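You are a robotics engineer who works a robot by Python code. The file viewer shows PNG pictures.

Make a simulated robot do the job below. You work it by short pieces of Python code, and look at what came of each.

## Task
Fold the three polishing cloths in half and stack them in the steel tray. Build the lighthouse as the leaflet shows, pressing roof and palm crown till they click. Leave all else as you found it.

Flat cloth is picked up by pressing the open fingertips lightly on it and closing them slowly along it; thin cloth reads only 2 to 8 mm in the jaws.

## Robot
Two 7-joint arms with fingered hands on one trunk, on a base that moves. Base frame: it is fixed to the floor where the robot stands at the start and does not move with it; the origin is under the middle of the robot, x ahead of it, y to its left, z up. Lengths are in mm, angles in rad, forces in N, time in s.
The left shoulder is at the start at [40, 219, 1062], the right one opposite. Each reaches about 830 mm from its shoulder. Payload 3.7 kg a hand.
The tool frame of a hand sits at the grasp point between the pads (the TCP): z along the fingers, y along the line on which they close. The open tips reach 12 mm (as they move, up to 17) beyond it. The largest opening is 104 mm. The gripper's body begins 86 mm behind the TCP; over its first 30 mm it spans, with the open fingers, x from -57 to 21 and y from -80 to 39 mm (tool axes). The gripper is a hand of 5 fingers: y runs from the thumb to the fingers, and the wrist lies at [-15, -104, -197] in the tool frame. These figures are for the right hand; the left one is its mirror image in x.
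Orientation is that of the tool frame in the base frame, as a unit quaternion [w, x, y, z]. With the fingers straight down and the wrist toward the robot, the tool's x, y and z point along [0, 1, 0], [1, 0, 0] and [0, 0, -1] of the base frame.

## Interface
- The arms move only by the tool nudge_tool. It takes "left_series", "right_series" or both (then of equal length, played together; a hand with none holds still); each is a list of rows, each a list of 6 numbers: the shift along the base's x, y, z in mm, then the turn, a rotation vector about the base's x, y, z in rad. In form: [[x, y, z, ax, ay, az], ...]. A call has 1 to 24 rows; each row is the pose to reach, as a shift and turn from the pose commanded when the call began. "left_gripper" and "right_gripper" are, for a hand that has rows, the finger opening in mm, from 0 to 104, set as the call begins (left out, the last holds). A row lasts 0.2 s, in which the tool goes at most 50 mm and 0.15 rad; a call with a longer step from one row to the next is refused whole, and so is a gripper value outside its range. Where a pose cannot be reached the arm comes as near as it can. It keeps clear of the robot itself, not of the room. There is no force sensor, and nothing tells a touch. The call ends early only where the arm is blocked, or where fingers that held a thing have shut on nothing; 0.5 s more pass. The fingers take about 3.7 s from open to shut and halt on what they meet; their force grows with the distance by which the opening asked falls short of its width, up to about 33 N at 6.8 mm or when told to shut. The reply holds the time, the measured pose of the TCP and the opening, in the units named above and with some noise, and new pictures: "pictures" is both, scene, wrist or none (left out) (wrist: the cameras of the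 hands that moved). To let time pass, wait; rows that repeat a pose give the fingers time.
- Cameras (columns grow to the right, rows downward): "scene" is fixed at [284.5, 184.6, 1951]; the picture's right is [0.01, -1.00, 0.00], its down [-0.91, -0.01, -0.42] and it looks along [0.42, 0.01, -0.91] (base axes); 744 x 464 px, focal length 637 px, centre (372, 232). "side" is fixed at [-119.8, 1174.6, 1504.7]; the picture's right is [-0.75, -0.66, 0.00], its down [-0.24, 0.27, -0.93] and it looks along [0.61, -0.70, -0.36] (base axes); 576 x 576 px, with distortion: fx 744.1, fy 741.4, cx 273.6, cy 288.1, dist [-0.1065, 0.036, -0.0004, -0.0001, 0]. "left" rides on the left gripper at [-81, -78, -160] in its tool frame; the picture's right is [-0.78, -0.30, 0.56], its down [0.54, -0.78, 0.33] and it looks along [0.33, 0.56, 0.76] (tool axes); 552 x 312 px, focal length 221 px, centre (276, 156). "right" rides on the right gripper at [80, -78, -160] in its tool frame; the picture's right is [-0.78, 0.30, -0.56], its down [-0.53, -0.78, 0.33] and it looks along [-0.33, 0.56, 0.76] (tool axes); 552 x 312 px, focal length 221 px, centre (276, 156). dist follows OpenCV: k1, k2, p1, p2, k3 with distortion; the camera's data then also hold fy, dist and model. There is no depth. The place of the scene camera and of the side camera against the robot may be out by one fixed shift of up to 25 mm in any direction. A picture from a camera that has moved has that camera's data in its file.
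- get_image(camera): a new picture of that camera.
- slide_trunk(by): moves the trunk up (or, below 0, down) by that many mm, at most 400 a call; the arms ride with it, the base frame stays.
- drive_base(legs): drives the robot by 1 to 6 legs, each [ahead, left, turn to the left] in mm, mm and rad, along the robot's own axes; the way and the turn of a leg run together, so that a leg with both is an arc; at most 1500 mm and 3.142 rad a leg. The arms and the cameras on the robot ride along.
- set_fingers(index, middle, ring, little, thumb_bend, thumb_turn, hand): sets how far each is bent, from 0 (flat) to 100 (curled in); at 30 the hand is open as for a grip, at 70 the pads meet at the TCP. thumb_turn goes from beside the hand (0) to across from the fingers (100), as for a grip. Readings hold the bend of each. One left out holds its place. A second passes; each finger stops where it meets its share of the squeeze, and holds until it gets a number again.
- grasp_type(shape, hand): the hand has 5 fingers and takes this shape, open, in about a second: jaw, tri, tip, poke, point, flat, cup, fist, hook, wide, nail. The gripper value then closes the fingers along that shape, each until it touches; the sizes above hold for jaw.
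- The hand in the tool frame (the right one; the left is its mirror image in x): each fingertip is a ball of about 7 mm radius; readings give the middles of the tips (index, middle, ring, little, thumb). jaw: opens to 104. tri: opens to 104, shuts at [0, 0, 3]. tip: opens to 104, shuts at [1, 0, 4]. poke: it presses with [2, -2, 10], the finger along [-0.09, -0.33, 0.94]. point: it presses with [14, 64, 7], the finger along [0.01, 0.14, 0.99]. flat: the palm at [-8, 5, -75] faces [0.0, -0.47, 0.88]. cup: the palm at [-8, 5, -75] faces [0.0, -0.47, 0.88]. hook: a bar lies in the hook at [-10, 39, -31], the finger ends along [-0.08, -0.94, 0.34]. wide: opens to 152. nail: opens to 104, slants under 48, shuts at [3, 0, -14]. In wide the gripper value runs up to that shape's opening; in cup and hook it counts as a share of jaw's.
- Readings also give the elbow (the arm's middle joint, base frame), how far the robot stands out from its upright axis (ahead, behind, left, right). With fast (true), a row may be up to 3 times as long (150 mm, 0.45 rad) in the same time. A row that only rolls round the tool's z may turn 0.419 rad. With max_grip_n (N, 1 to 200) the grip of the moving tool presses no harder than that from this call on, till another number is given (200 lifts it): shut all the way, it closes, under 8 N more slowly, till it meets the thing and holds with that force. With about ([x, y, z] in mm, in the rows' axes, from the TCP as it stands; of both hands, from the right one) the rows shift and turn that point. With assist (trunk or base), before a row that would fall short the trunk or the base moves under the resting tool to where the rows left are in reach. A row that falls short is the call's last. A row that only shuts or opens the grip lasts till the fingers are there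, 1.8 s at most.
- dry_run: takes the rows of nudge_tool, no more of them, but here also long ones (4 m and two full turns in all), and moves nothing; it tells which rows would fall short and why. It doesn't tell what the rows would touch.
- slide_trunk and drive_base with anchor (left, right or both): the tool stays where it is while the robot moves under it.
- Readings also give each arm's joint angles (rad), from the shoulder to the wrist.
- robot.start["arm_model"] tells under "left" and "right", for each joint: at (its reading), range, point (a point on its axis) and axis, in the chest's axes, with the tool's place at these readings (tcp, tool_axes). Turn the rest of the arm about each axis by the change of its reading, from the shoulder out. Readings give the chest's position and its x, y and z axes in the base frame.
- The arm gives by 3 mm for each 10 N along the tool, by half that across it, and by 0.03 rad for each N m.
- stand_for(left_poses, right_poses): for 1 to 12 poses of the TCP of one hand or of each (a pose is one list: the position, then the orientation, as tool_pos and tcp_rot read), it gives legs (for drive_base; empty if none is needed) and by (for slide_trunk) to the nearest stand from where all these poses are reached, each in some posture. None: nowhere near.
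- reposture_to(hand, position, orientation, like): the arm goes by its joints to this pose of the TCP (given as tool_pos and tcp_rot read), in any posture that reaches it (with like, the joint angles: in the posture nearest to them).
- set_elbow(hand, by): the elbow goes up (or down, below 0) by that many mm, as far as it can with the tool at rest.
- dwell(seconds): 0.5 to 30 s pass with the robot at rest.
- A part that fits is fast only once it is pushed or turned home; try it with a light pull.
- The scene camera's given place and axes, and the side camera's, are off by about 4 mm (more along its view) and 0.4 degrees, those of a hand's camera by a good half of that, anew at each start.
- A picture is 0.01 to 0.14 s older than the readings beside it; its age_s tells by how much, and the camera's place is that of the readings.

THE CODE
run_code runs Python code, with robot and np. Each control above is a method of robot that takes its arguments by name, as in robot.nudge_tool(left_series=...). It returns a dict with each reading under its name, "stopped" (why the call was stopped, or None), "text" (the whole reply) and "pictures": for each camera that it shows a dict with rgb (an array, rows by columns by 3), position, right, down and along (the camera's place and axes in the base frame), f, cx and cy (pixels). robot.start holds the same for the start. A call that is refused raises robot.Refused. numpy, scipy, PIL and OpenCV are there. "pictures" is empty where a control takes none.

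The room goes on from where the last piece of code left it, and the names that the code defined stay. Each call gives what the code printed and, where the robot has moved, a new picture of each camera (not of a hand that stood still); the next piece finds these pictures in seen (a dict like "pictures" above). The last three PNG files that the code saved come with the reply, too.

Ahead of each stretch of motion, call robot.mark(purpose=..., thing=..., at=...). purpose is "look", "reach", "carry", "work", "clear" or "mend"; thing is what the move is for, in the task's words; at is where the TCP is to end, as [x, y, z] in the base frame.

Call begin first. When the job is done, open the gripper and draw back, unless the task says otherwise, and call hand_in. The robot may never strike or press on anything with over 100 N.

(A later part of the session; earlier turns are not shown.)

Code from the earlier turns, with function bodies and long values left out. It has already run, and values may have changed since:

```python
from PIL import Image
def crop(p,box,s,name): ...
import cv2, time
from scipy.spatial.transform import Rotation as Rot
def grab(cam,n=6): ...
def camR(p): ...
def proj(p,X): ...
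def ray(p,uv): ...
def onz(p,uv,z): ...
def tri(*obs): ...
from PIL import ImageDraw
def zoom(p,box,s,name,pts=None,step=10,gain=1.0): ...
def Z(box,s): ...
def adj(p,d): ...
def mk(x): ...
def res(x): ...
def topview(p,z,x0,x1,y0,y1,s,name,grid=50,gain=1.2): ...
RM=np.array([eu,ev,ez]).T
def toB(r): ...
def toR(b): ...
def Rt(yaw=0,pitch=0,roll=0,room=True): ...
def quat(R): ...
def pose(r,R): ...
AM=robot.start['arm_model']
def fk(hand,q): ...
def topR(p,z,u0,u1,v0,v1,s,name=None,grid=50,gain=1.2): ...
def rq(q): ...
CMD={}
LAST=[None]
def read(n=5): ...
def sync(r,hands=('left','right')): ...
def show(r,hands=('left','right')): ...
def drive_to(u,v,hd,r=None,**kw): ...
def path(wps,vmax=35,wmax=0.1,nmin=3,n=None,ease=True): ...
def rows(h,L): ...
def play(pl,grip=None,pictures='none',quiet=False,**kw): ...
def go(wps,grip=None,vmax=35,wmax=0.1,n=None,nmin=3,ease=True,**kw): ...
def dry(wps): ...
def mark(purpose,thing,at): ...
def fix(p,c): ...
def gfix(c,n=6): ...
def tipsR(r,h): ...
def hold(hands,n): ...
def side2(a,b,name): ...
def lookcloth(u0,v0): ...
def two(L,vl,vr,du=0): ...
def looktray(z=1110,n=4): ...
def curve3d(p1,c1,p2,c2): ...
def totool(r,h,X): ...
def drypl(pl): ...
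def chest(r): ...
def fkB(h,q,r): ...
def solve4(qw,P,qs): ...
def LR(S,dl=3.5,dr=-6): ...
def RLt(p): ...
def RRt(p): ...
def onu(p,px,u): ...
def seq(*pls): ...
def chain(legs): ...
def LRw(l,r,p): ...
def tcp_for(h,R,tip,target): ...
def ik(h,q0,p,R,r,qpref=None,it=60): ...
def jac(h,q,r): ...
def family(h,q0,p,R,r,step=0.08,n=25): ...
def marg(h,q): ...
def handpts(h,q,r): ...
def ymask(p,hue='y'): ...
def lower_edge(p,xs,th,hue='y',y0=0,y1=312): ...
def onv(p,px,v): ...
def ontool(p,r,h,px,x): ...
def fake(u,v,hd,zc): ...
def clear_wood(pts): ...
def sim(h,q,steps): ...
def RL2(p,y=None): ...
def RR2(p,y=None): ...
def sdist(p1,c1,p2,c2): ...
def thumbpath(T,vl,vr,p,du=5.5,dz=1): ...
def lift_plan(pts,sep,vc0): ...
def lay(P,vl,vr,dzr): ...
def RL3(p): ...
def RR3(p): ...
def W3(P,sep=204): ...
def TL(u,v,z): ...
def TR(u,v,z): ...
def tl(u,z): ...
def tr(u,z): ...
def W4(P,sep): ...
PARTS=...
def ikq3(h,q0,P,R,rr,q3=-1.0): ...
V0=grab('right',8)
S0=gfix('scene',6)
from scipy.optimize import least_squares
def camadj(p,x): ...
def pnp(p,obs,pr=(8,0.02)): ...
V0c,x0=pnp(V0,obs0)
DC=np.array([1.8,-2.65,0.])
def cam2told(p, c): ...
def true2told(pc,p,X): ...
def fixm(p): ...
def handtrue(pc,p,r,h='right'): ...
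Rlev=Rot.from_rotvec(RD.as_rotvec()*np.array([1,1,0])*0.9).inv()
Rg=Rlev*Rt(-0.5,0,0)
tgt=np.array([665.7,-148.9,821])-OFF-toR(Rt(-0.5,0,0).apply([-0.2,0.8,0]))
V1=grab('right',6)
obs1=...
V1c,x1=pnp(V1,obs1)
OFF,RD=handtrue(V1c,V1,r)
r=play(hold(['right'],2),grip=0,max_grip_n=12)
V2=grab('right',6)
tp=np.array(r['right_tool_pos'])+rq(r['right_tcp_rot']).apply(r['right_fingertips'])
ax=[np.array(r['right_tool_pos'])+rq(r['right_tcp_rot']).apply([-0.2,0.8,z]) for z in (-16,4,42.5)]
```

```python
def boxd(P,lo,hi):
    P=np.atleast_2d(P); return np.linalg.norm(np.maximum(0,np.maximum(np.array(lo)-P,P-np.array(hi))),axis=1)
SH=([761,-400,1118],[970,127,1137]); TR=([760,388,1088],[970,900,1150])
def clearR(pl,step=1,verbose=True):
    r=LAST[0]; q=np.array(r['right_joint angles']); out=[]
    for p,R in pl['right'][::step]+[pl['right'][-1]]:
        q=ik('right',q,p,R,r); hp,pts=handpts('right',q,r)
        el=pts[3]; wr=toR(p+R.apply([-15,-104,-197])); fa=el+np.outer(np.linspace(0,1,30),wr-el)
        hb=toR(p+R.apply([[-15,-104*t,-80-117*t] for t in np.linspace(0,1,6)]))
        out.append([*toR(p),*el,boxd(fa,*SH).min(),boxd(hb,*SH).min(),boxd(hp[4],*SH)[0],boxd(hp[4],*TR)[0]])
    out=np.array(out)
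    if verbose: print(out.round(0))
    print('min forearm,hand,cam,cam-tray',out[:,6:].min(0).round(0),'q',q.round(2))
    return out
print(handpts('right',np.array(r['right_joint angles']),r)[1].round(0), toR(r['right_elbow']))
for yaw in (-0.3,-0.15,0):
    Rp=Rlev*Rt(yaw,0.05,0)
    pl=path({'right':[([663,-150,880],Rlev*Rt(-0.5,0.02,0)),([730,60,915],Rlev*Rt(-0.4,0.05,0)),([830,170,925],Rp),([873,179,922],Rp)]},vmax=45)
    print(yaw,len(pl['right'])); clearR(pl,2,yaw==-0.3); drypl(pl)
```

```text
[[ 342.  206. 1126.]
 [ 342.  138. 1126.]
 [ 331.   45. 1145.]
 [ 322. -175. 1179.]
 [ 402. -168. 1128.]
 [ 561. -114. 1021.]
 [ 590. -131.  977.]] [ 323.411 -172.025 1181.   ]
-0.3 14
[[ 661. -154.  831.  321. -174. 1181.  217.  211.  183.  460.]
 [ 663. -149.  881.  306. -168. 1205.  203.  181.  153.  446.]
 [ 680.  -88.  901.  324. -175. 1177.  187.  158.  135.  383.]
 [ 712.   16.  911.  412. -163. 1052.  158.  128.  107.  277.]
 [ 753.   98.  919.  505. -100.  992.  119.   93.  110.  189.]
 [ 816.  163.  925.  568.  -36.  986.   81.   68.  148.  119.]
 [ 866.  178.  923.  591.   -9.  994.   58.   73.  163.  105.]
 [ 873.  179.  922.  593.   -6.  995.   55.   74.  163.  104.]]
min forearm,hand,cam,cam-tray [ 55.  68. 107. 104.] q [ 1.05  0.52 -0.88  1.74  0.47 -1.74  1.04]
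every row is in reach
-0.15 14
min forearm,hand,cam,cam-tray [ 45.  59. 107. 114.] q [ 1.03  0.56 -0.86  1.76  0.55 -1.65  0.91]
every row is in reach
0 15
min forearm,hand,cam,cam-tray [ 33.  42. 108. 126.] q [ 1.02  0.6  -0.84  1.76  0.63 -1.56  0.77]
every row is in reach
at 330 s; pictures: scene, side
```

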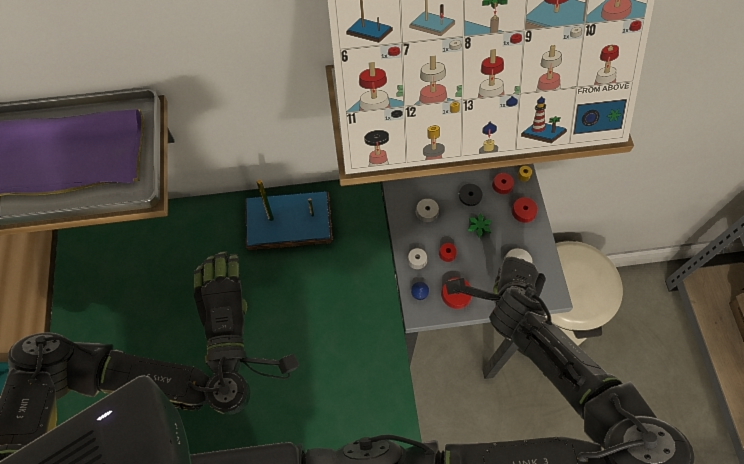

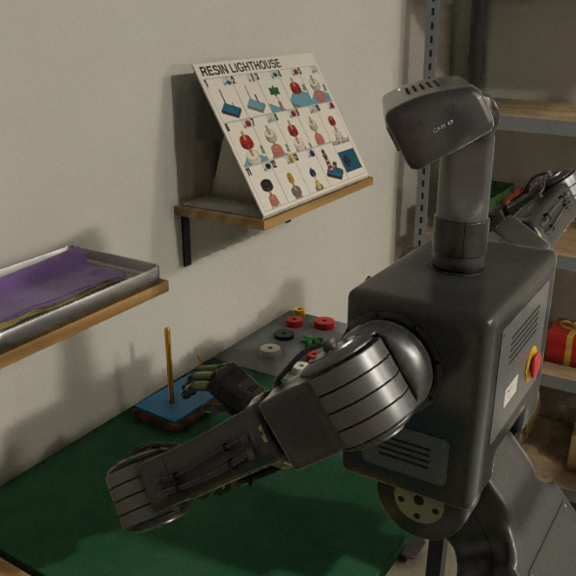

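```python
def clearR(pl,step=1,verbose=True,q3=-1.0):
    r=LAST[0]; q=np.array(r['right_joint angles']); out=[]
    for p,R in pl['right'][::step]+[pl['right'][-1]]:
        q,_=ikq3('right',q,toR(p),R,r,q3); hp,pts=handpts('right',q,r)
        el=pts[3]; wr=toR(p+R.apply([-15,-104,-197])); fa=el+np.outer(np.linspace(0,1,30),wr-el)
        hb=toR(p+R.apply([[-15,-104*t,-80-117*t] for t in np.linspace(0,1,6)]))
        out.append([*toR(p),*el,boxd(fa,*SH).min(),boxd(hb,*SH).min(),boxd(hp[4],*SH)[0],boxd(hp[4],*TR)[0]])
    out=np.array(out)
    if verbose: print(out.round(0))
    print('min forearm,hand,cam,cam-tray',out[:,6:].min(0).round(0),'q',q.round(2))
    return out
for yaw in (-0.5,-0.65):
    Rp=Rlev*Rt(yaw,0.05,0)
    pl=path({'right':[([663,-150,880],Rlev*Rt(-0.5,0.02,0)),([730,60,915],Rlev*Rt(-0.5,0.05,0)),([830,170,925],Rp),([873,179,922],Rp)]},vmax=45)
    for q3 in (-0.7,-1.05,-1.4):
        print(yaw,q3); clearR(pl,2,yaw==-0.5 and q3==-1.05,q3)
    drypl(pl)
print(AM['right']['range'])
```

```text
-0.5 -0.7
min forearm,hand,cam,cam-tray [ 77.  77. 100.  94.] q [ 0.94  0.34 -0.7   1.69  0.19 -1.92  1.02]
-0.5 -1.05
[[ 661. -154.  831.  320. -175. 1180.  217.  211.  183.  460.]
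 [ 663. -149.  881.  300. -170. 1190.  203.  181.  153.  446.]
 [ 680.  -88.  901.  323. -178. 1153.  186.  157.  131.  380.]
 [ 712.   16.  911.  424. -166. 1085.  155.  127.  100.  271.]
 [ 753.   98.  919.  521. -110. 1039.  116.   92.  108.  180.]
 [ 816.  163.  925.  585.  -38. 1021.   85.   77.  157.  110.]
 [ 866.  178.  923.  605.   -7. 1022.   63.   90.  172.   95.]
 [ 873.  179.  922.  607.   -3. 1022.   60.   91.  173.   94.]]
min forearm,hand,cam,cam-tray [ 60.  77. 100.  94.] q [ 1.16  0.51 -1.05  1.69  0.51 -1.82  1.3 ]
-0.5 -1.4
min forearm,hand,cam,cam-tray [ 49.  77. 100.  94.] q [ 1.41  0.59 -1.4   1.69  0.75 -1.68  1.5 ]
every row is in reach
-0.65 -0.7
min forearm,hand,cam,cam-tray [ 87.  84. 100.  90.] q [ 0.95  0.29 -0.7   1.64  0.1  -2.    1.11]
-0.65 -1.05
min forearm,hand,cam,cam-tray [ 66.  84. 100.  90.] q [ 1.17  0.46 -1.05  1.64  0.46 -1.92  1.4 ]
-0.65 -1.4
min forearm,hand,cam,cam-tray [ 50.  84. 100.  90.] q [ 1.42  0.54 -1.4   1.64  0.74 -1.78  1.62]
every row is in reach
[[-1.15192, 2.96706], [-0.40143, 2.56563], [-2.56563, 2.56563], [0.03491, 2.51327], [-2.86234, 2.86234], [-2.00713, 2.00713], [-3.00197, 3.00197]]
at 330 s; pictures: scene, side
```

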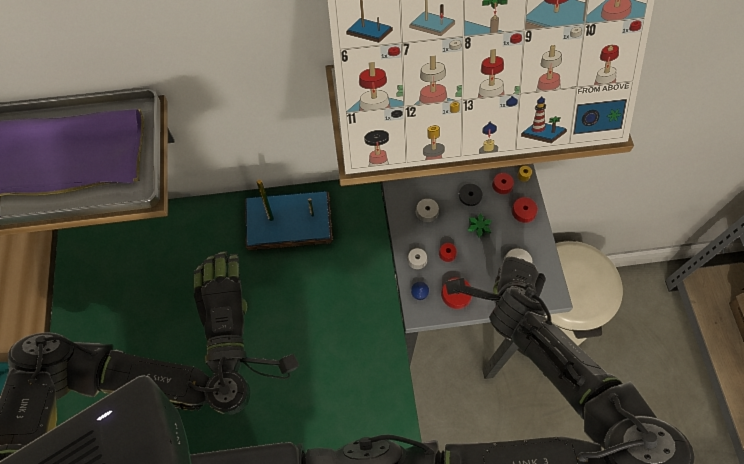

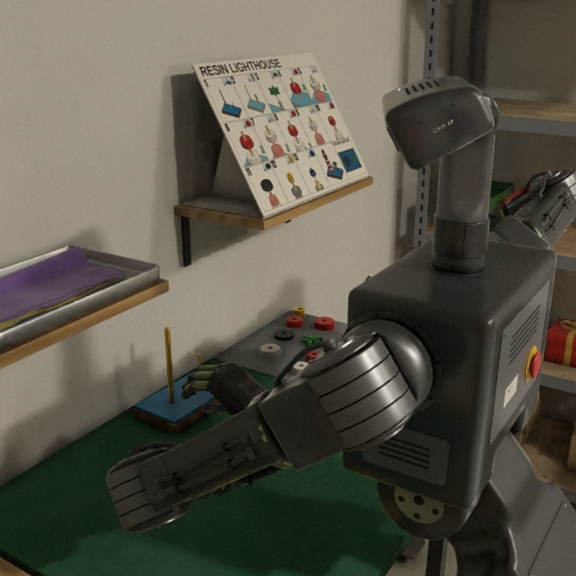

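```python
Rp=Rlev*Rt(-0.5,0.05,0)
mark('carry','palm trunk',[873,180,846])
pl=path({'right':[([662,-152,870],Rlev*Rt(-0.5,0.0,0)),([680,-80,905],Rlev*Rt(-0.5,0.02,0)),([735,70,922],Rp),([815,168,927],Rp),([864,181,926],Rp)]},vmax=42)
r=play(pl)
V3=grab('right',6); L3=grab('left',6)
zoom(V3,(0,0,552,312),2.5,'a.png',step=20)
zoom(V3,(190,150,330,260),8,'c.png')
zoom(L3,(280,20,500,210),5,'b.png',gain=1.3)
```

```text
t 333.4 stopped None base [250.9, 399.3, 0.132] chest [253.9, 397.9, 1125.5]
right room [863.5 180.4 926.6] err [-0.5 -0.6  0.6] rot [ 0.001  0.001 -0.   ] w 4.6 elbow [ 607.  -11. 1034.] q [1.204, 0.55, -1.098, 1.754, 0.567, -1.836, 1.354]
   bend [70.0, 69.0, 100.0, 100.0, 66.0, 100.0] tips [[8.4, 6.9, 4.2], [-9.2, 7.6, 4.2], [-25.1, -4.0, -65.5], [-37.6, -5.7, -70.8], [-1.4, -14.7, 3.4]]
at 333 s; pictures: scene, right, side, a.png, c.png, b.png
```

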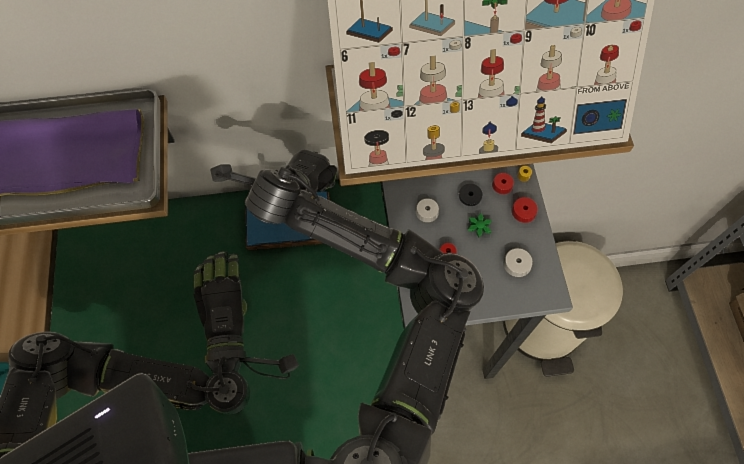

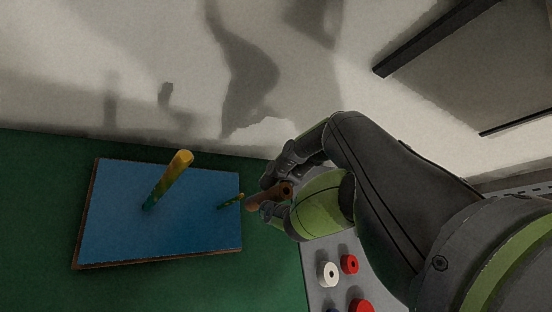

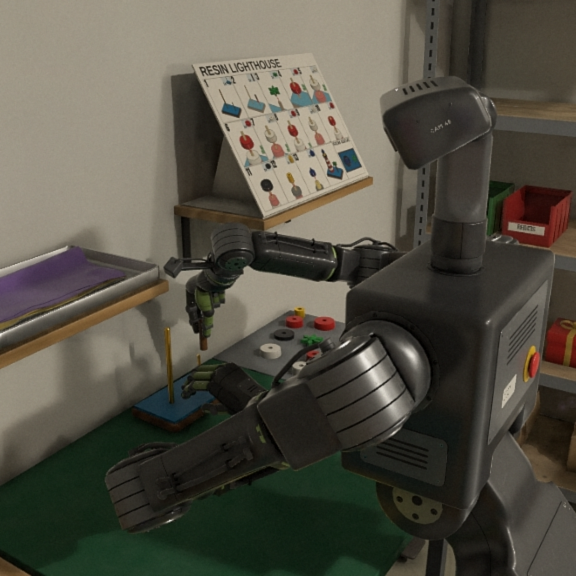

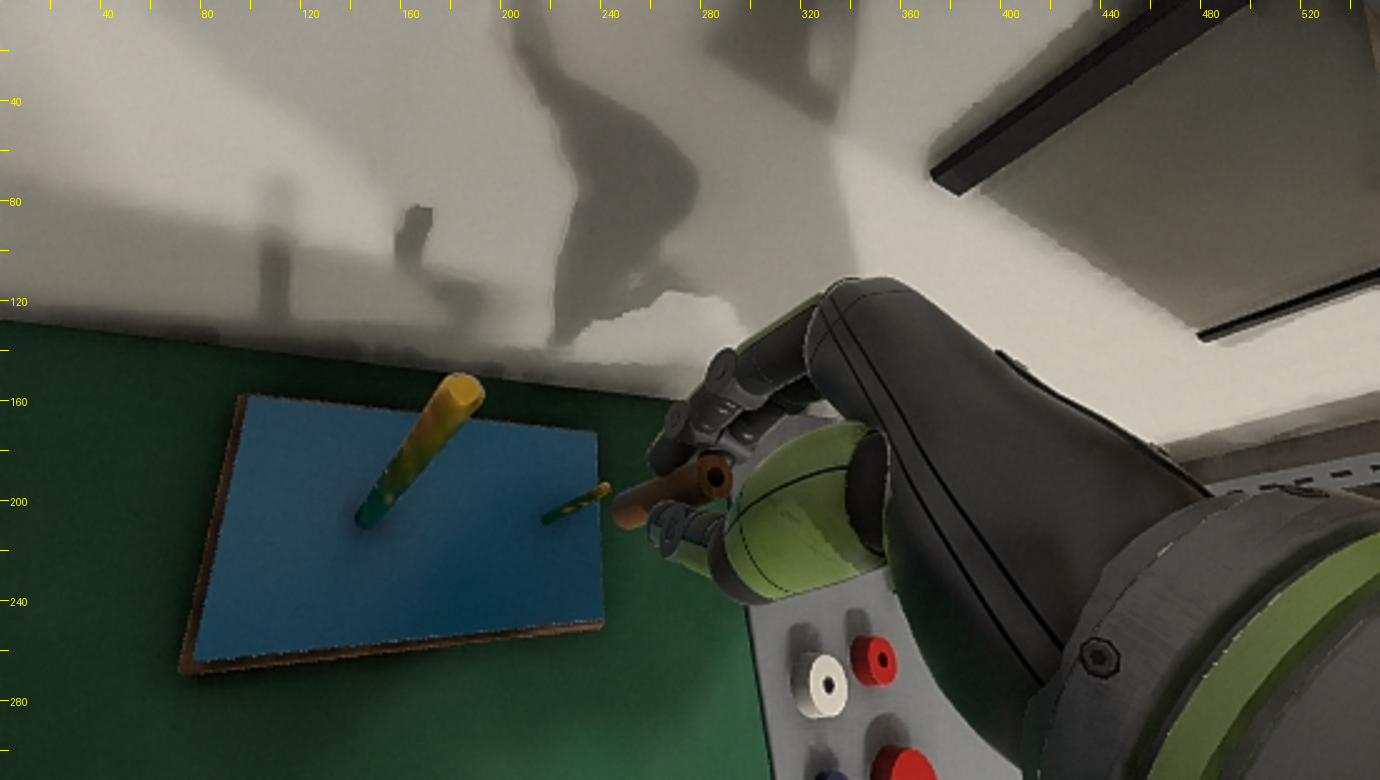

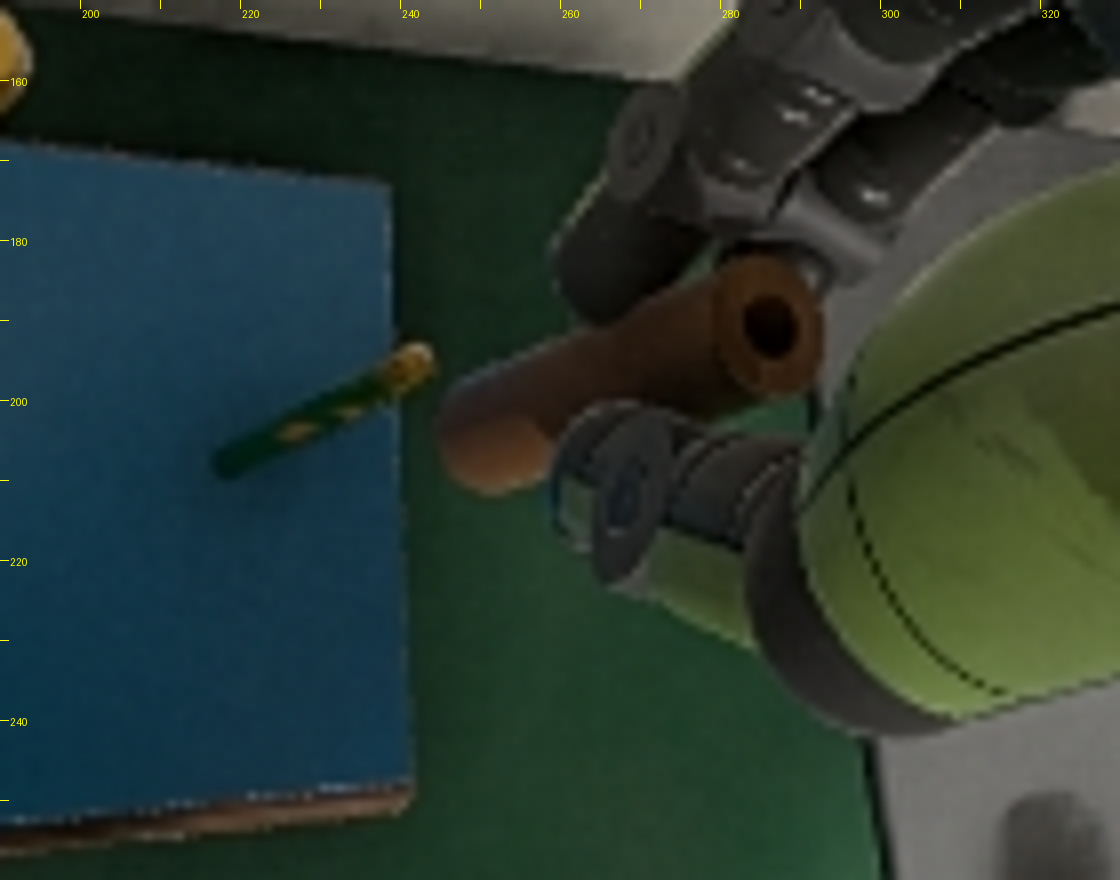

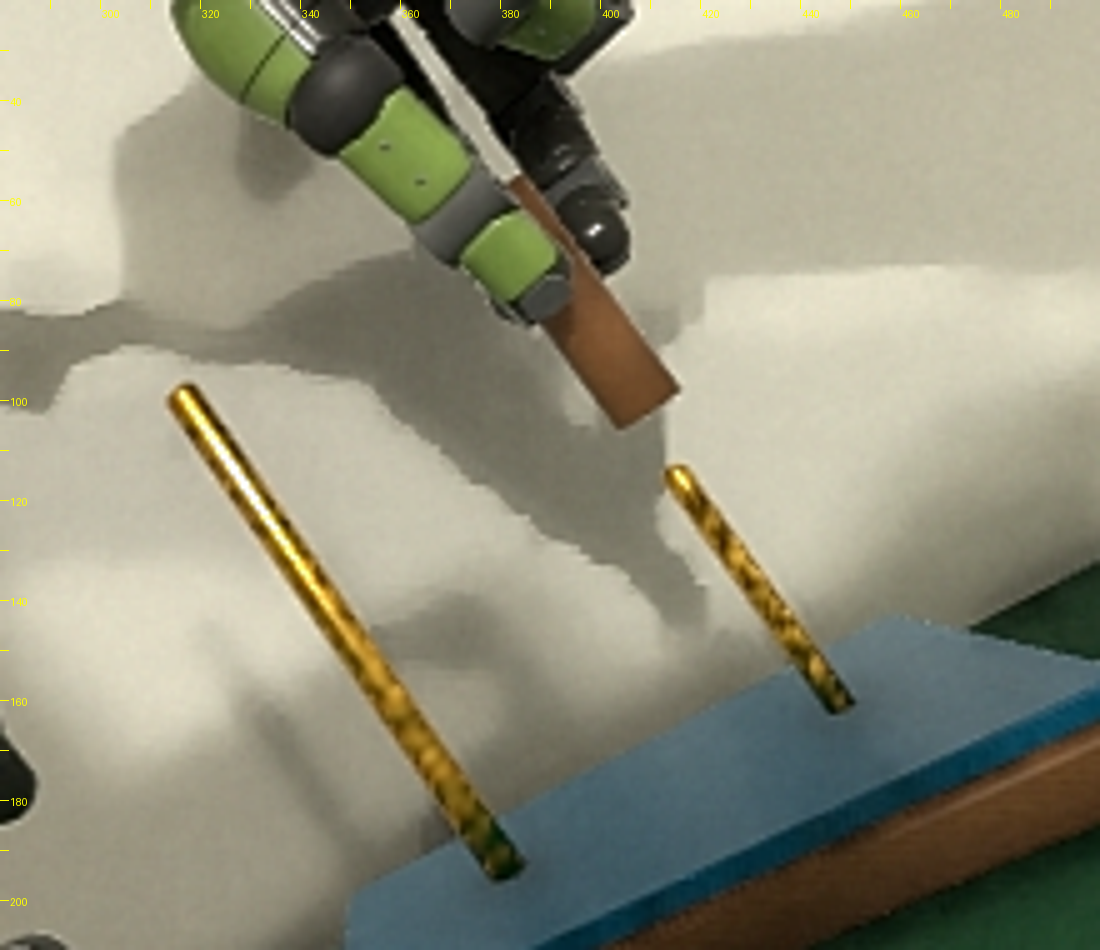

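```python
ROD=np.array([878.6,267.3]); PEG=np.array([877,185.4])
PT={'rodtop':(*ROD,953.5),'rodbase':(*ROD,802),'pegtop':(*PEG,868),'pegbase':(*PEG,802)}
def pnp2(p,obs,pr=(6,0.02),quiet=False,sig=0.5):
    X=np.array([toB((PT[k] if k in PT else PARTS[k])[:3]) for k in obs]); U=np.array([obs[k] for k in obs])
    f=lambda x: np.r_[((proj(camadj(p,x),X)-U)/sig).ravel(),x[:3]/pr[0],x[3:]/pr[1]]
    s=least_squares(f,np.zeros(6)); q=camadj(p,s.x)
    if not quiet: print('dpos',toR(s.x[:3]).round(1),'drot',toR(s.x[3:]).round(3),dict(zip(obs,(np.atleast_2d(proj(q,X))-U).round(1).tolist())))
    return q
def plane(p,ax,z0,z1,hw=25,s=8,gain=1.4,marks=(3,7)):
    c=toR(p['position']); a=np.array(ax)-c[:2]; a/=np.linalg.norm(a); n=np.array([a[1],-a[0]])  # n = to the right as seen
    xs=(np.arange(int(2*hw*s))+0.5)/s-hw; zs=z1-(np.arange(int((z1-z0)*s))+0.5)/s
    XX,ZZ=np.meshgrid(xs,zs); P=np.stack([ax[0]+n[0]*XX,ax[1]+n[1]*XX,ZZ],-1).reshape(-1,3)
    uv=proj(p,P@RM.T).reshape(*XX.shape,2).astype(np.float32)-0.5
    im=cv2.remap(p['rgb'],uv[...,0],uv[...,1],cv2.INTER_CUBIC)
    raw=im.copy(); im=Image.fromarray(np.clip(im.astype(float)*gain,0,255).astype(np.uint8)); d=ImageDraw.Draw(im)
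    for z in range(int(np.ceil(z0/5)*5),int(z1)+1,5):
        y=(z1-z)*s
        d.point([((hw+m)*s+dx,y+dy) for m in [0]+[k*sg for k in marks for sg in(1,-1)] for dx in(0,) for dy in(-2,-1,0,1,2)],fill=(0,255,255))
        if z%10==0: d.text((2,y-5),str(z),fill=(255,255,0))
    for x in range(-int(hw//5)*5,int(hw)+1,5): d.line([((hw+x)*s,0),((hw+x)*s,6)],fill=(255,255,0)); d.text(((hw+x)*s+2,6),str(x),fill=(255,255,0))
    d.text((30,22),'n=(%.2f,%.2f)'%tuple(n),fill=(255,255,255))
    return im,n,raw,xs,zs
def planes(ps,ax,z0,z1,name,**kw):
    o=[plane(p,ax,z0,z1,**kw) for p in ps]; W=sum(x[0].width+6 for x in o); im=Image.new('RGB',(W,o[0][0].height)); x0=0
    for x in o: im.paste(x[0],(x0,0)); x0+=x[0].width+6
    im.save(name); return o
print(np.allclose(toB([1,2,3]),np.array([1,2,3])@RM.T))
Lc=pnp2(L3,{'rodtop':(315.5,98),'rodbase':(380.6,193.8),'pegtop':(414.6,113.8),'pegbase':(447.7,161.2)})
V3c=pnp2(V3,{'pegtop':(241.7,194.6),'pegbase':(218.3,208),'rodtop':(184.8,156.4),'rodbase':(146,207.5),'W6':(331.4,274),'R7':(353.2,264.3)})
handtrue(V3c,V3,r)
SD=gfix('side',8)
o=planes([Lc,V3c,SD],PEG,795,950,'a.png',hw=25,s=7)
```

```text
True
dpos [ 4.2 -3.4  0. ] drot [-0.005 -0.002  0.006] {'rodtop': [0.1, -0.3], 'rodbase': [0.4, 0.2], 'pegtop': [-0.2, 0.2], 'pegbase': [-0.2, -0.2]}
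dpos [-3.   3.2 -0.7] drot [ 0.015 -0.008  0.005] {'pegtop': [0.2, 0.6], 'pegbase': [-0.1, -0.5], 'rodtop': [-0.1, -0.1], 'rodbase': [0.0, 0.1], 'W6': [-0.0, 0.0], 'R7': [-0.1, -0.1]}
true TCP [864.6 185.1 926.5] offset [ 1.   4.6 -0.1] drot [ 0.015 -0.008  0.005]
at 333 s; pictures: a.png
```

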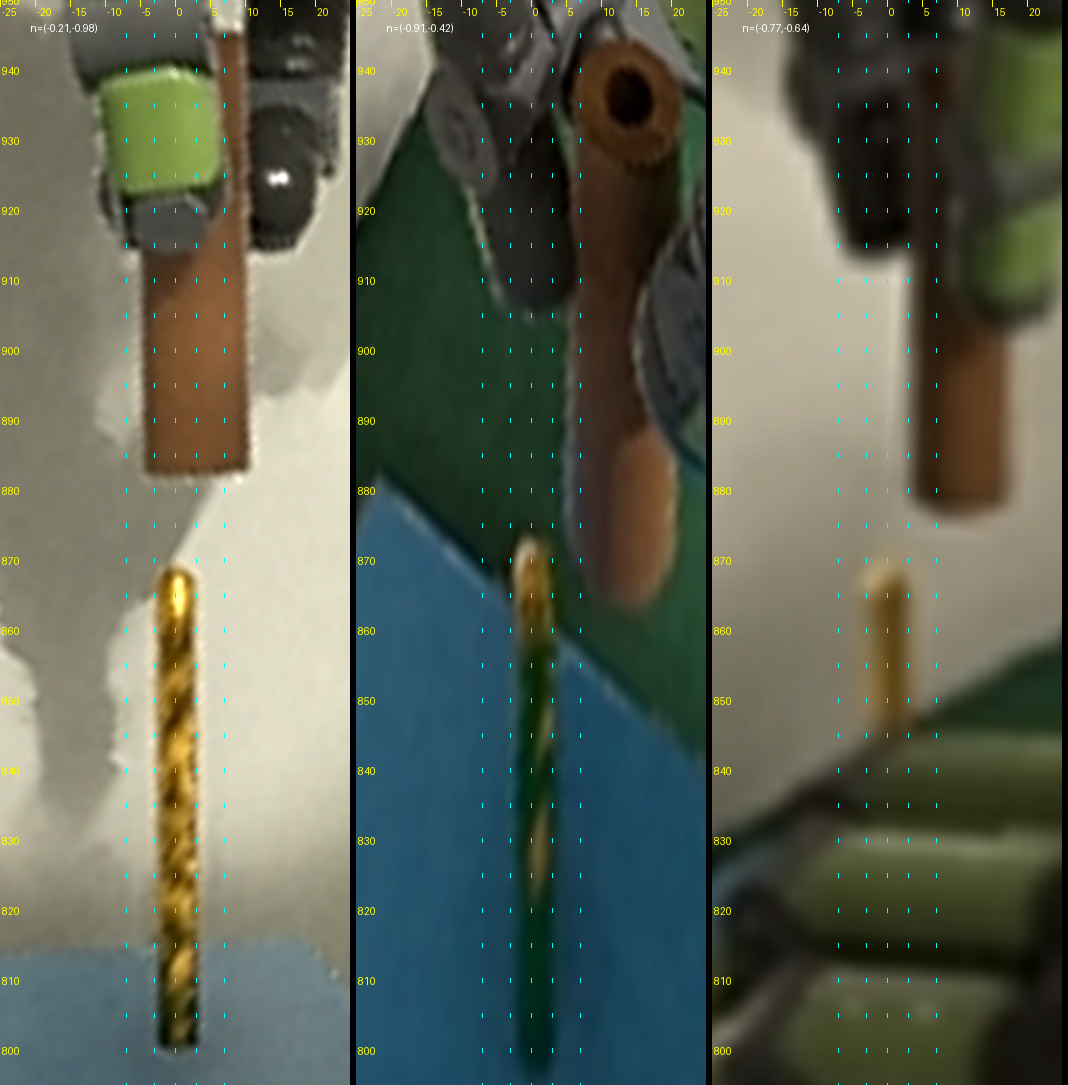

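```python
def solve2(o,ds):
    N=np.array([x[1] for x in o][:len(ds)]); d=np.linalg.lstsq(N,np.array(ds),rcond=None)[0]; print('offset (u,v)',d.round(2),'res',(N@d-ds).round(2)); return d
d=solve2(o,[2.7,12.3,10.5])
cur=toR(r['right_tool_pos'])
r=go({'right':[([cur[0]-d[0],cur[1]-d[1],917],Rp)]},n=3)
def look3(ax,z0,z1,name='a.png',hw=16,s=11,fit=None,**kw):
    global VV,LL,SD,VVc
    VV=grab('right',8); LL=grab('left',8); SD=gfix('side',8)
    Lq=dict(Lc); Lq['rgb']=LL['rgb']
    VVc=camadj(VV,XR)
    return planes([Lq,VVc,SD],ax,z0,z1,name,hw=hw,s=s,**kw)
def xof(pc,p): return np.r_[np.array(pc['position'])-p['position'],Rot.from_matrix(camR(pc).T@camR(p)).as_rotvec()]
XR=xof(V3c,V3)
o=look3(PEG,835,925)
print(LL['position'],L3['position'])
```

```text
offset (u,v) [-13.66   0.1 ] res [ 0.03  0.07 -0.1 ]
t 334.4 stopped None base [250.9, 399.3, 0.132] chest [254.0, 397.9, 1125.5]
right room [877.1 179.7 917.1] err [-0.1 -0.7  0.1] rot [ 0.001  0.001 -0.001] w 4.6 elbow [ 609.   -7. 1031.] q [1.197, 0.534, -1.107, 1.693, 0.548, -1.789, 1.337]
   bend [70.0, 69.0, 100.0, 100.0, 66.0, 100.0] tips [[8.4, 6.9, 4.2], [-9.2, 7.6, 4.2], [-25.1, -4.0, -65.5], [-37.6, -5.7, -70.8], [-1.4, -14.7, 3.4]]
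[531.  328.8 901.2] [530.8 328.7 901.3]
at 334 s; pictures: scene, right, side, a.png
```

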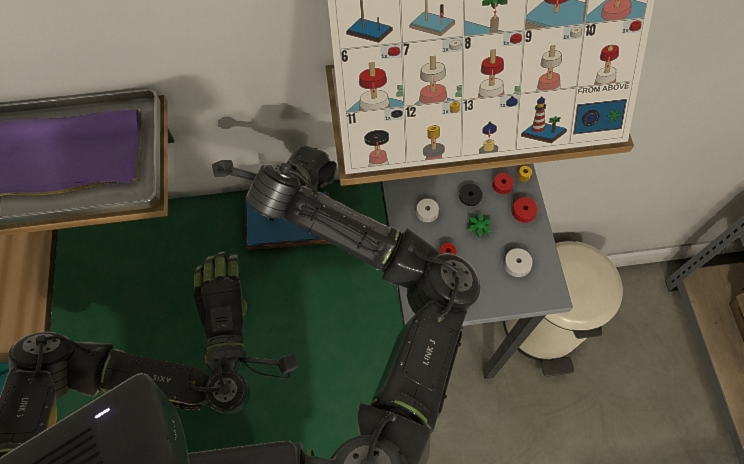

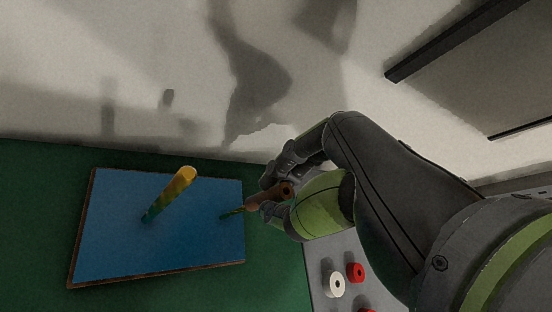

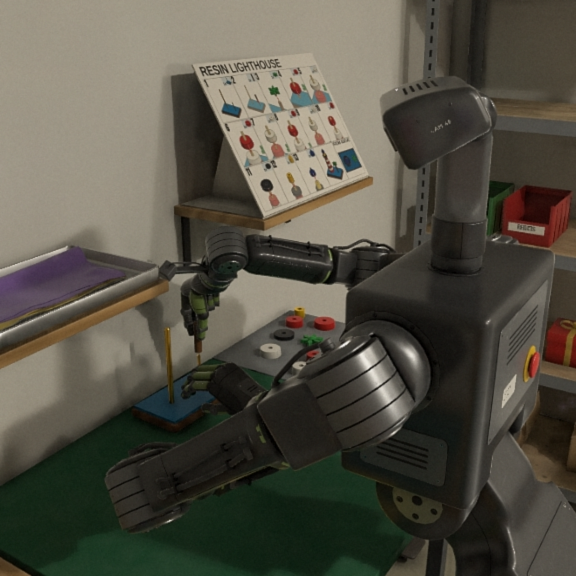

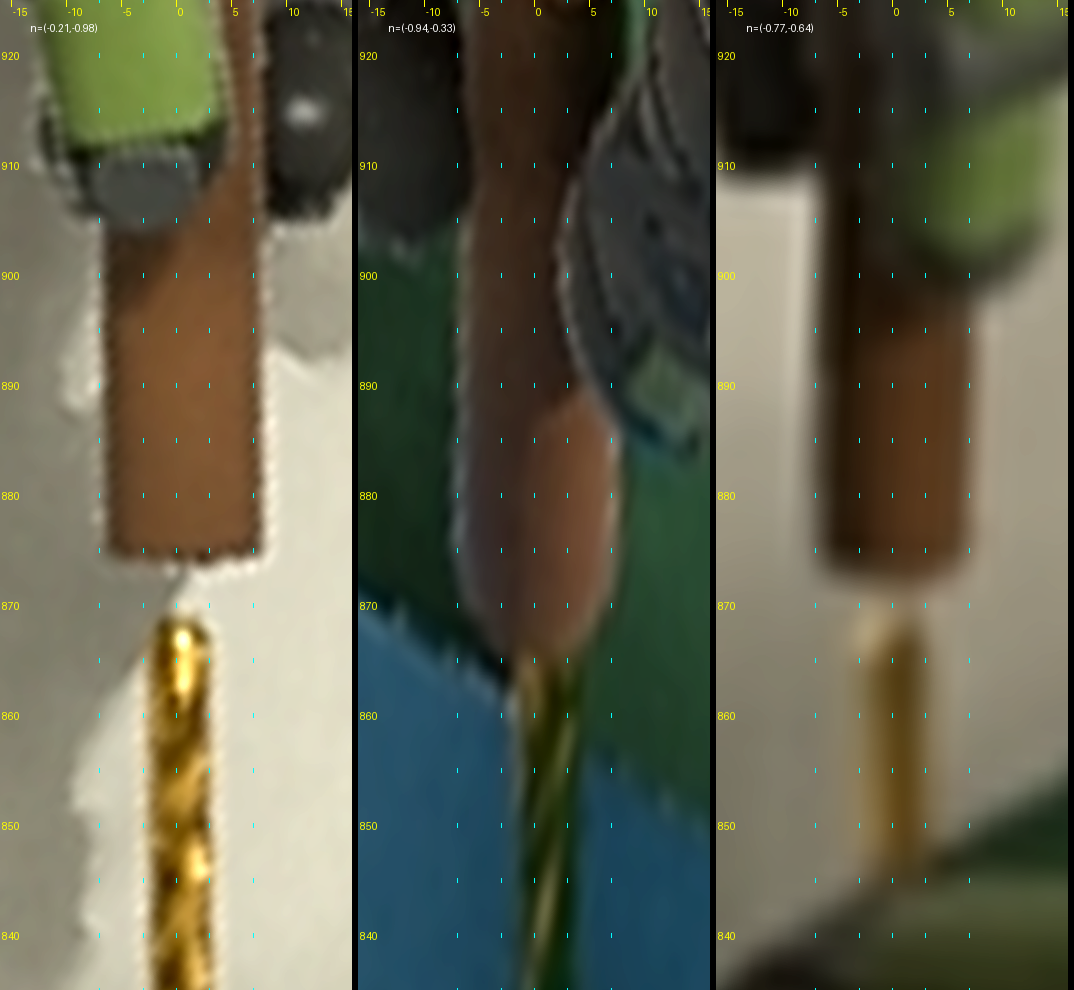

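```python
c=toR(CMD['right'][0])+[-0.9,0.5,0]
pl=chain([({'right':[([c[0],c[1],915],Rp)]},dict(n=1,ease=False)),({'right':[([c[0],c[1],905],Rp)]},dict(n=4,ease=False))])
r=play(pl)
o=look3(PEG,835,925)
```

```text
t 335.9 stopped None base [250.9, 399.3, 0.132] chest [254.0, 398.0, 1125.5]
right room [876.2 180.3 905.8] err [-0.1 -0.6  0.8] rot [ 0.001  0.001 -0.001] w 5.5 elbow [ 607.   -7. 1026.] q [1.176, 0.536, -1.114, 1.695, 0.531, -1.773, 1.347]
   bend [70.0, 69.0, 100.0, 100.0, 65.0, 100.0] tips [[8.4, 6.9, 4.2], [-9.2, 7.6, 4.2], [-25.1, -4.0, -65.5], [-37.6, -5.7, -70.8], [0.2, -13.3, 2.5]]
at 336 s; pictures: scene, right, side, a.png
```

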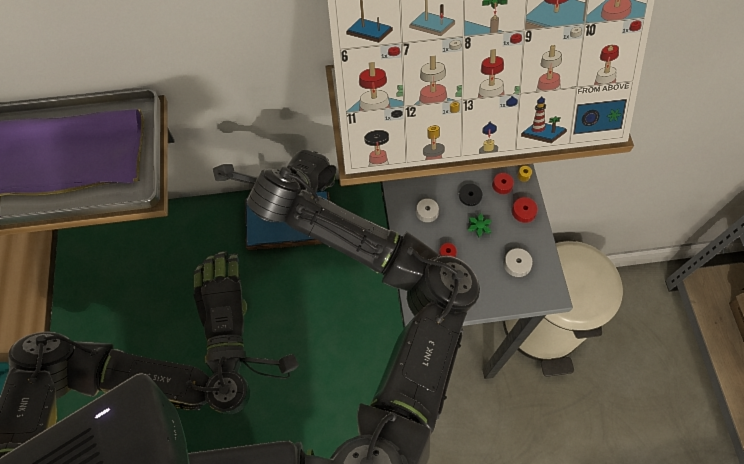

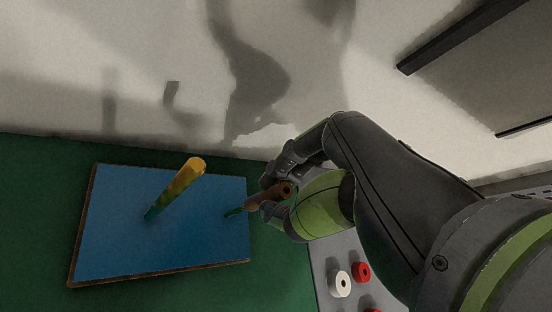

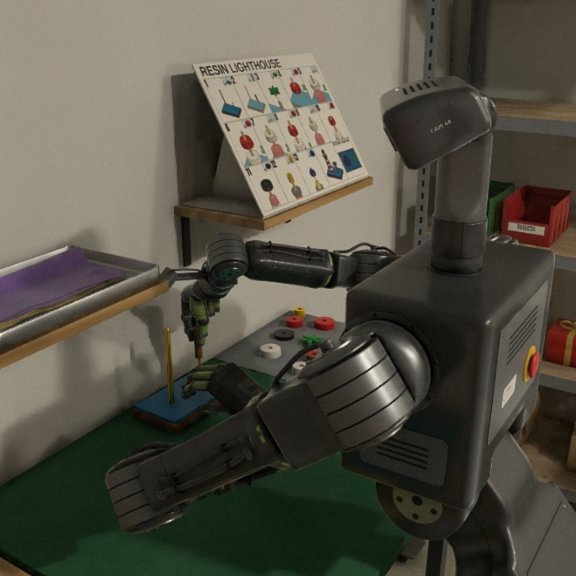

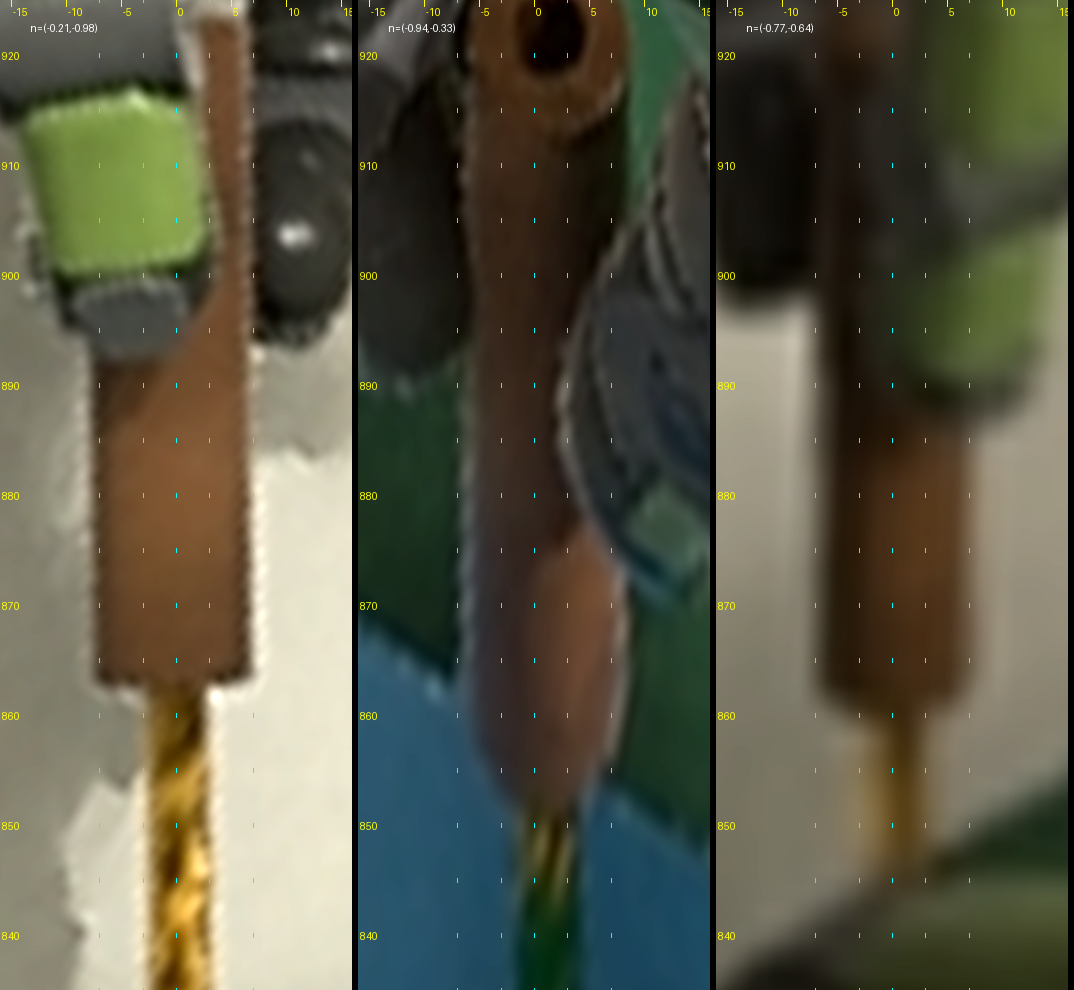

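```python
c=toR(CMD['right'][0])
r=go({'right':[([c[0]+0.1,c[1]-0.5,885],Rp),([c[0]+0.1,c[1]-0.6,844.5],Rp)]},n=8)
o=look3(PEG,795,885)
```

```text
t 338.0 stopped None base [250.9, 399.3, 0.132] chest [253.9, 397.9, 1125.1]
right room [876.3 179.4 844.2] err [-0.1 -0.9 -0.3] rot [-0.001  0.     0.001] w 5.5 elbow [ 594.   -8. 1000.] q [1.08, 0.541, -1.173, 1.656, 0.456, -1.66, 1.396]
   bend [70.0, 70.0, 100.0, 100.0, 66.0, 100.0] tips [[8.4, 6.9, 4.2], [-8.5, 6.9, 3.8], [-25.1, -4.0, -65.5], [-37.6, -5.7, -70.8], [0.2, -13.3, 2.5]]
at 338 s; pictures: scene, right, side, a.png
```

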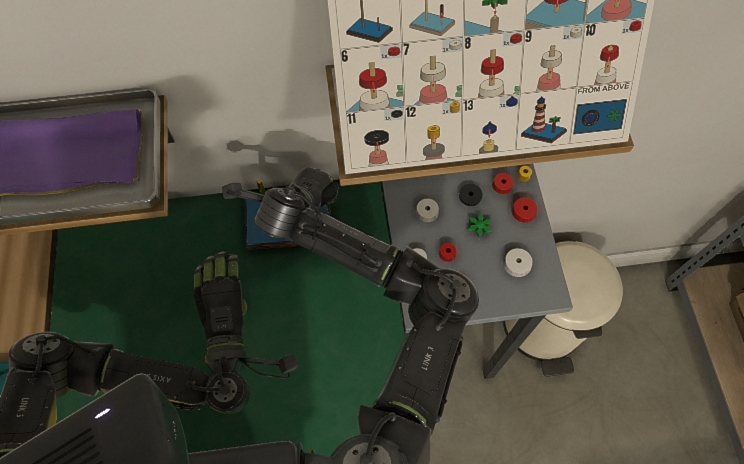

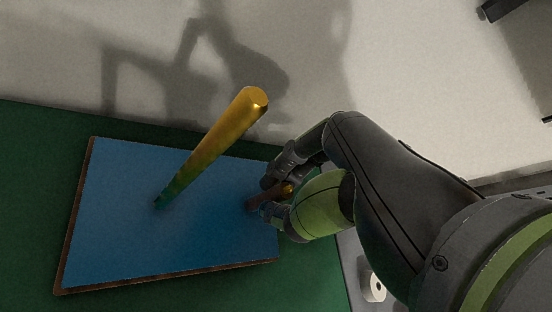

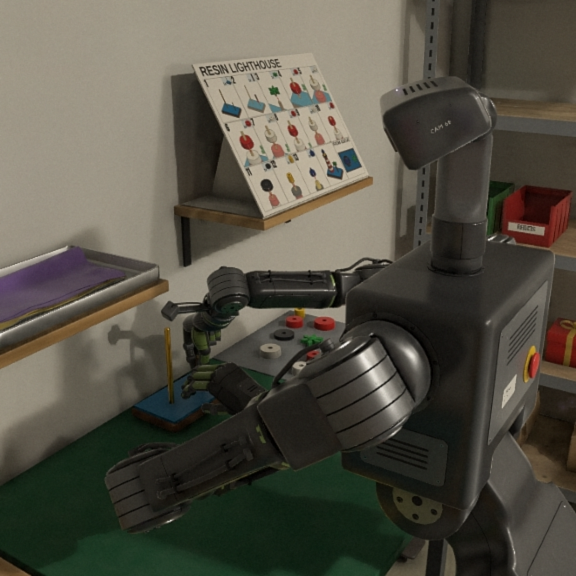

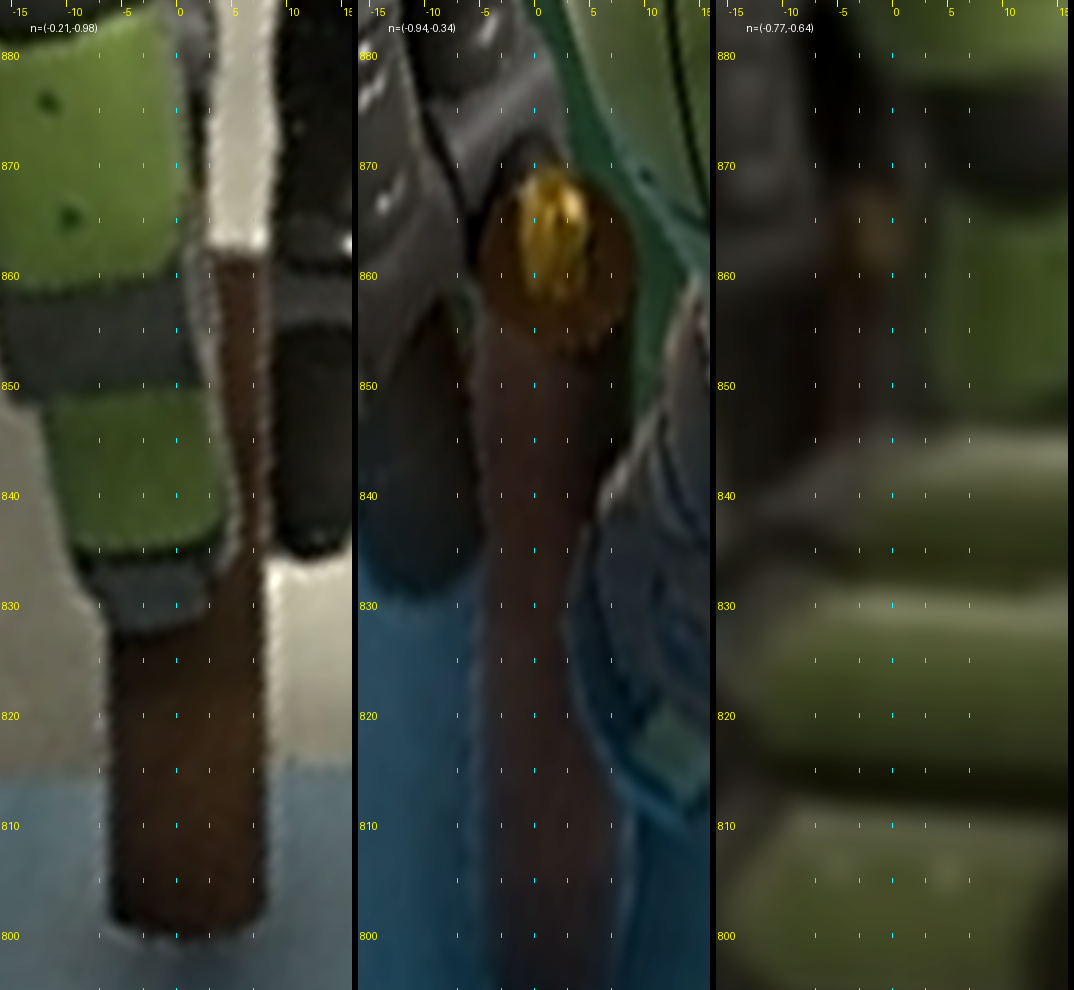

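```python
def sheet(ims,name):
    W=sum(i.width+4 for i in ims); H=max(i.height for i in ims); im=Image.new('RGB',(W,H)); x=0
    for i in ims: im.paste(i,(x,0)); x+=i.width+4
    im.save(name)
S1=gfix('scene',10)
sheet([zoom(V0,(198,86,246,134),10,'t.png',gain=1.6),zoom(V1,(214,45,264,95),10,'t.png',gain=1.6),zoom(S1,(460,205,500,245),12,'t.png',gain=1.6)],'a.png')
sheet([zoom(S1,(465,0,525,50),10,'t.png'),zoom(S1,(515,85,635,150),7,'t.png')],'b.png')
zoom(SD,(255,70,310,115),14,'c.png')
```

```text
at 338 s; pictures: t.png, b.png, c.png
```

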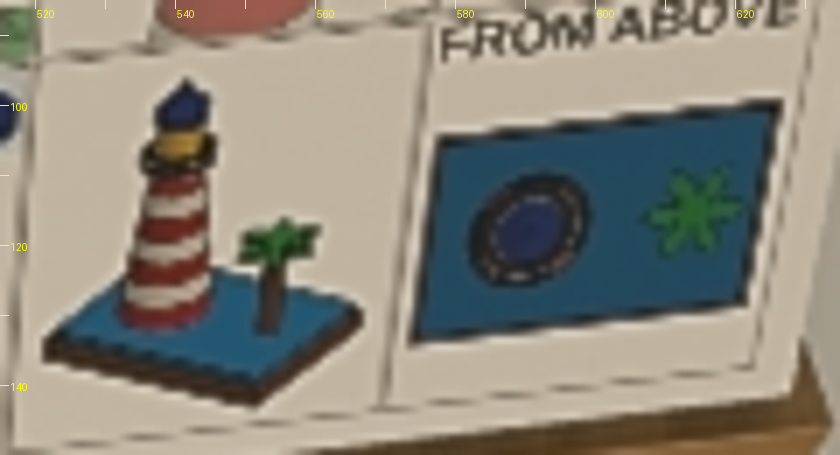

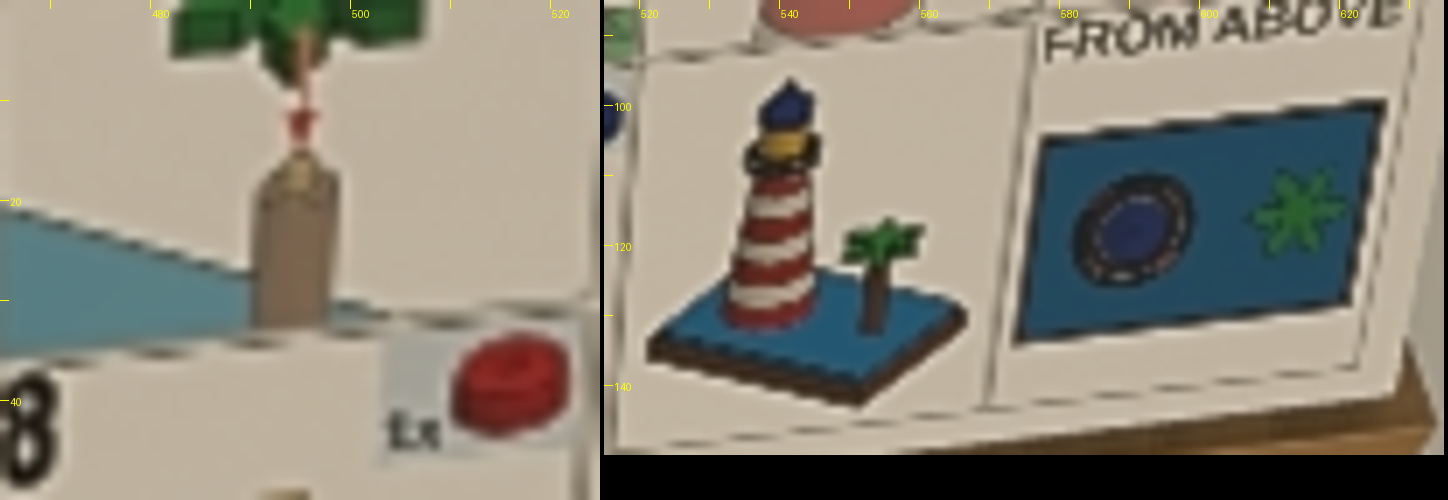

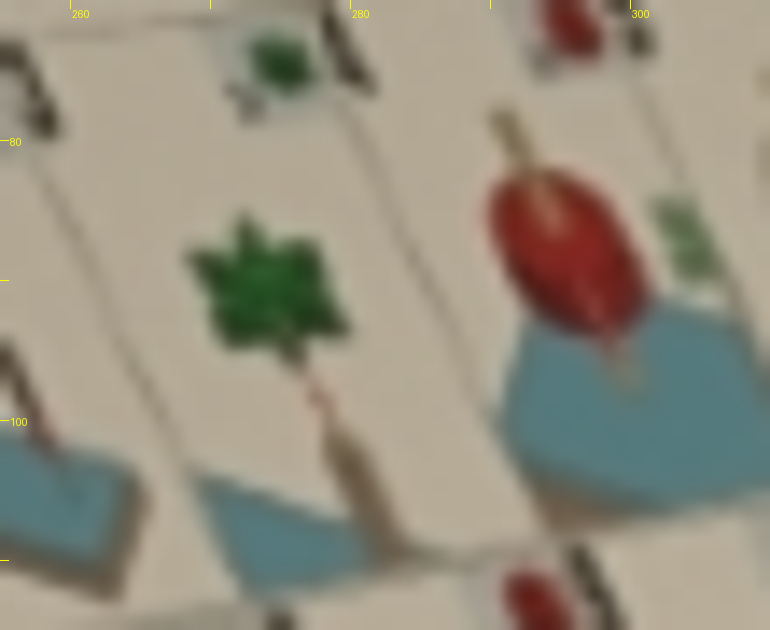

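```python
sheet([zoom(V0,(198,86,246,134),10,'/tmp/t.jpg',gain=1.6),zoom(V1,(214,45,264,95),10,'/tmp/t.jpg',gain=1.6),zoom(S1,(460,205,500,245),12,'/tmp/t.jpg',gain=1.6)],'a.png')
def topv(p,z,c,hw,s,gain=1.5):
    us=c[0]+hw-(np.arange(int(2*hw*s))+0.5)/s; vs=c[1]+hw-(np.arange(int(2*hw*s))+0.5)/s
    VVv,UU=np.meshgrid(vs,us); P=np.stack([UU,VVv,np.full_like(UU,z)],-1).reshape(-1,3)
    uv=proj(p,P@RM.T).reshape(*UU.shape,2).astype(np.float32)-0.5
    im=Image.fromarray(np.clip(cv2.remap(p['rgb'],uv[...,0],uv[...,1],cv2.INTER_CUBIC).astype(float)*gain,0,255).astype(np.uint8)); d=ImageDraw.Draw(im)
    for a in range(-int(hw//10)*10,int(hw)+1,10):
        for b in range(-int(hw//10)*10,int(hw)+1,10):
            x=(hw+a)*s;y=(hw+b)*s; k=5 if a==b==0 else 1
            d.line([(x-k,y),(x+k,y)],fill=(255,255,0)); d.line([(x,y-k),(x,y+k)],fill=(255,255,0))
    return im
sheet([topv(p,789,(819,-143),35,7) for p in (V0c,V1c,S1)],'b.png')
o=planes([V0c,V1c],(819,-143),760,815,'c.png',hw=35,s=8,marks=(8,26))
```

```text
at 338 s; pictures: a.png, b.png, c.png
```

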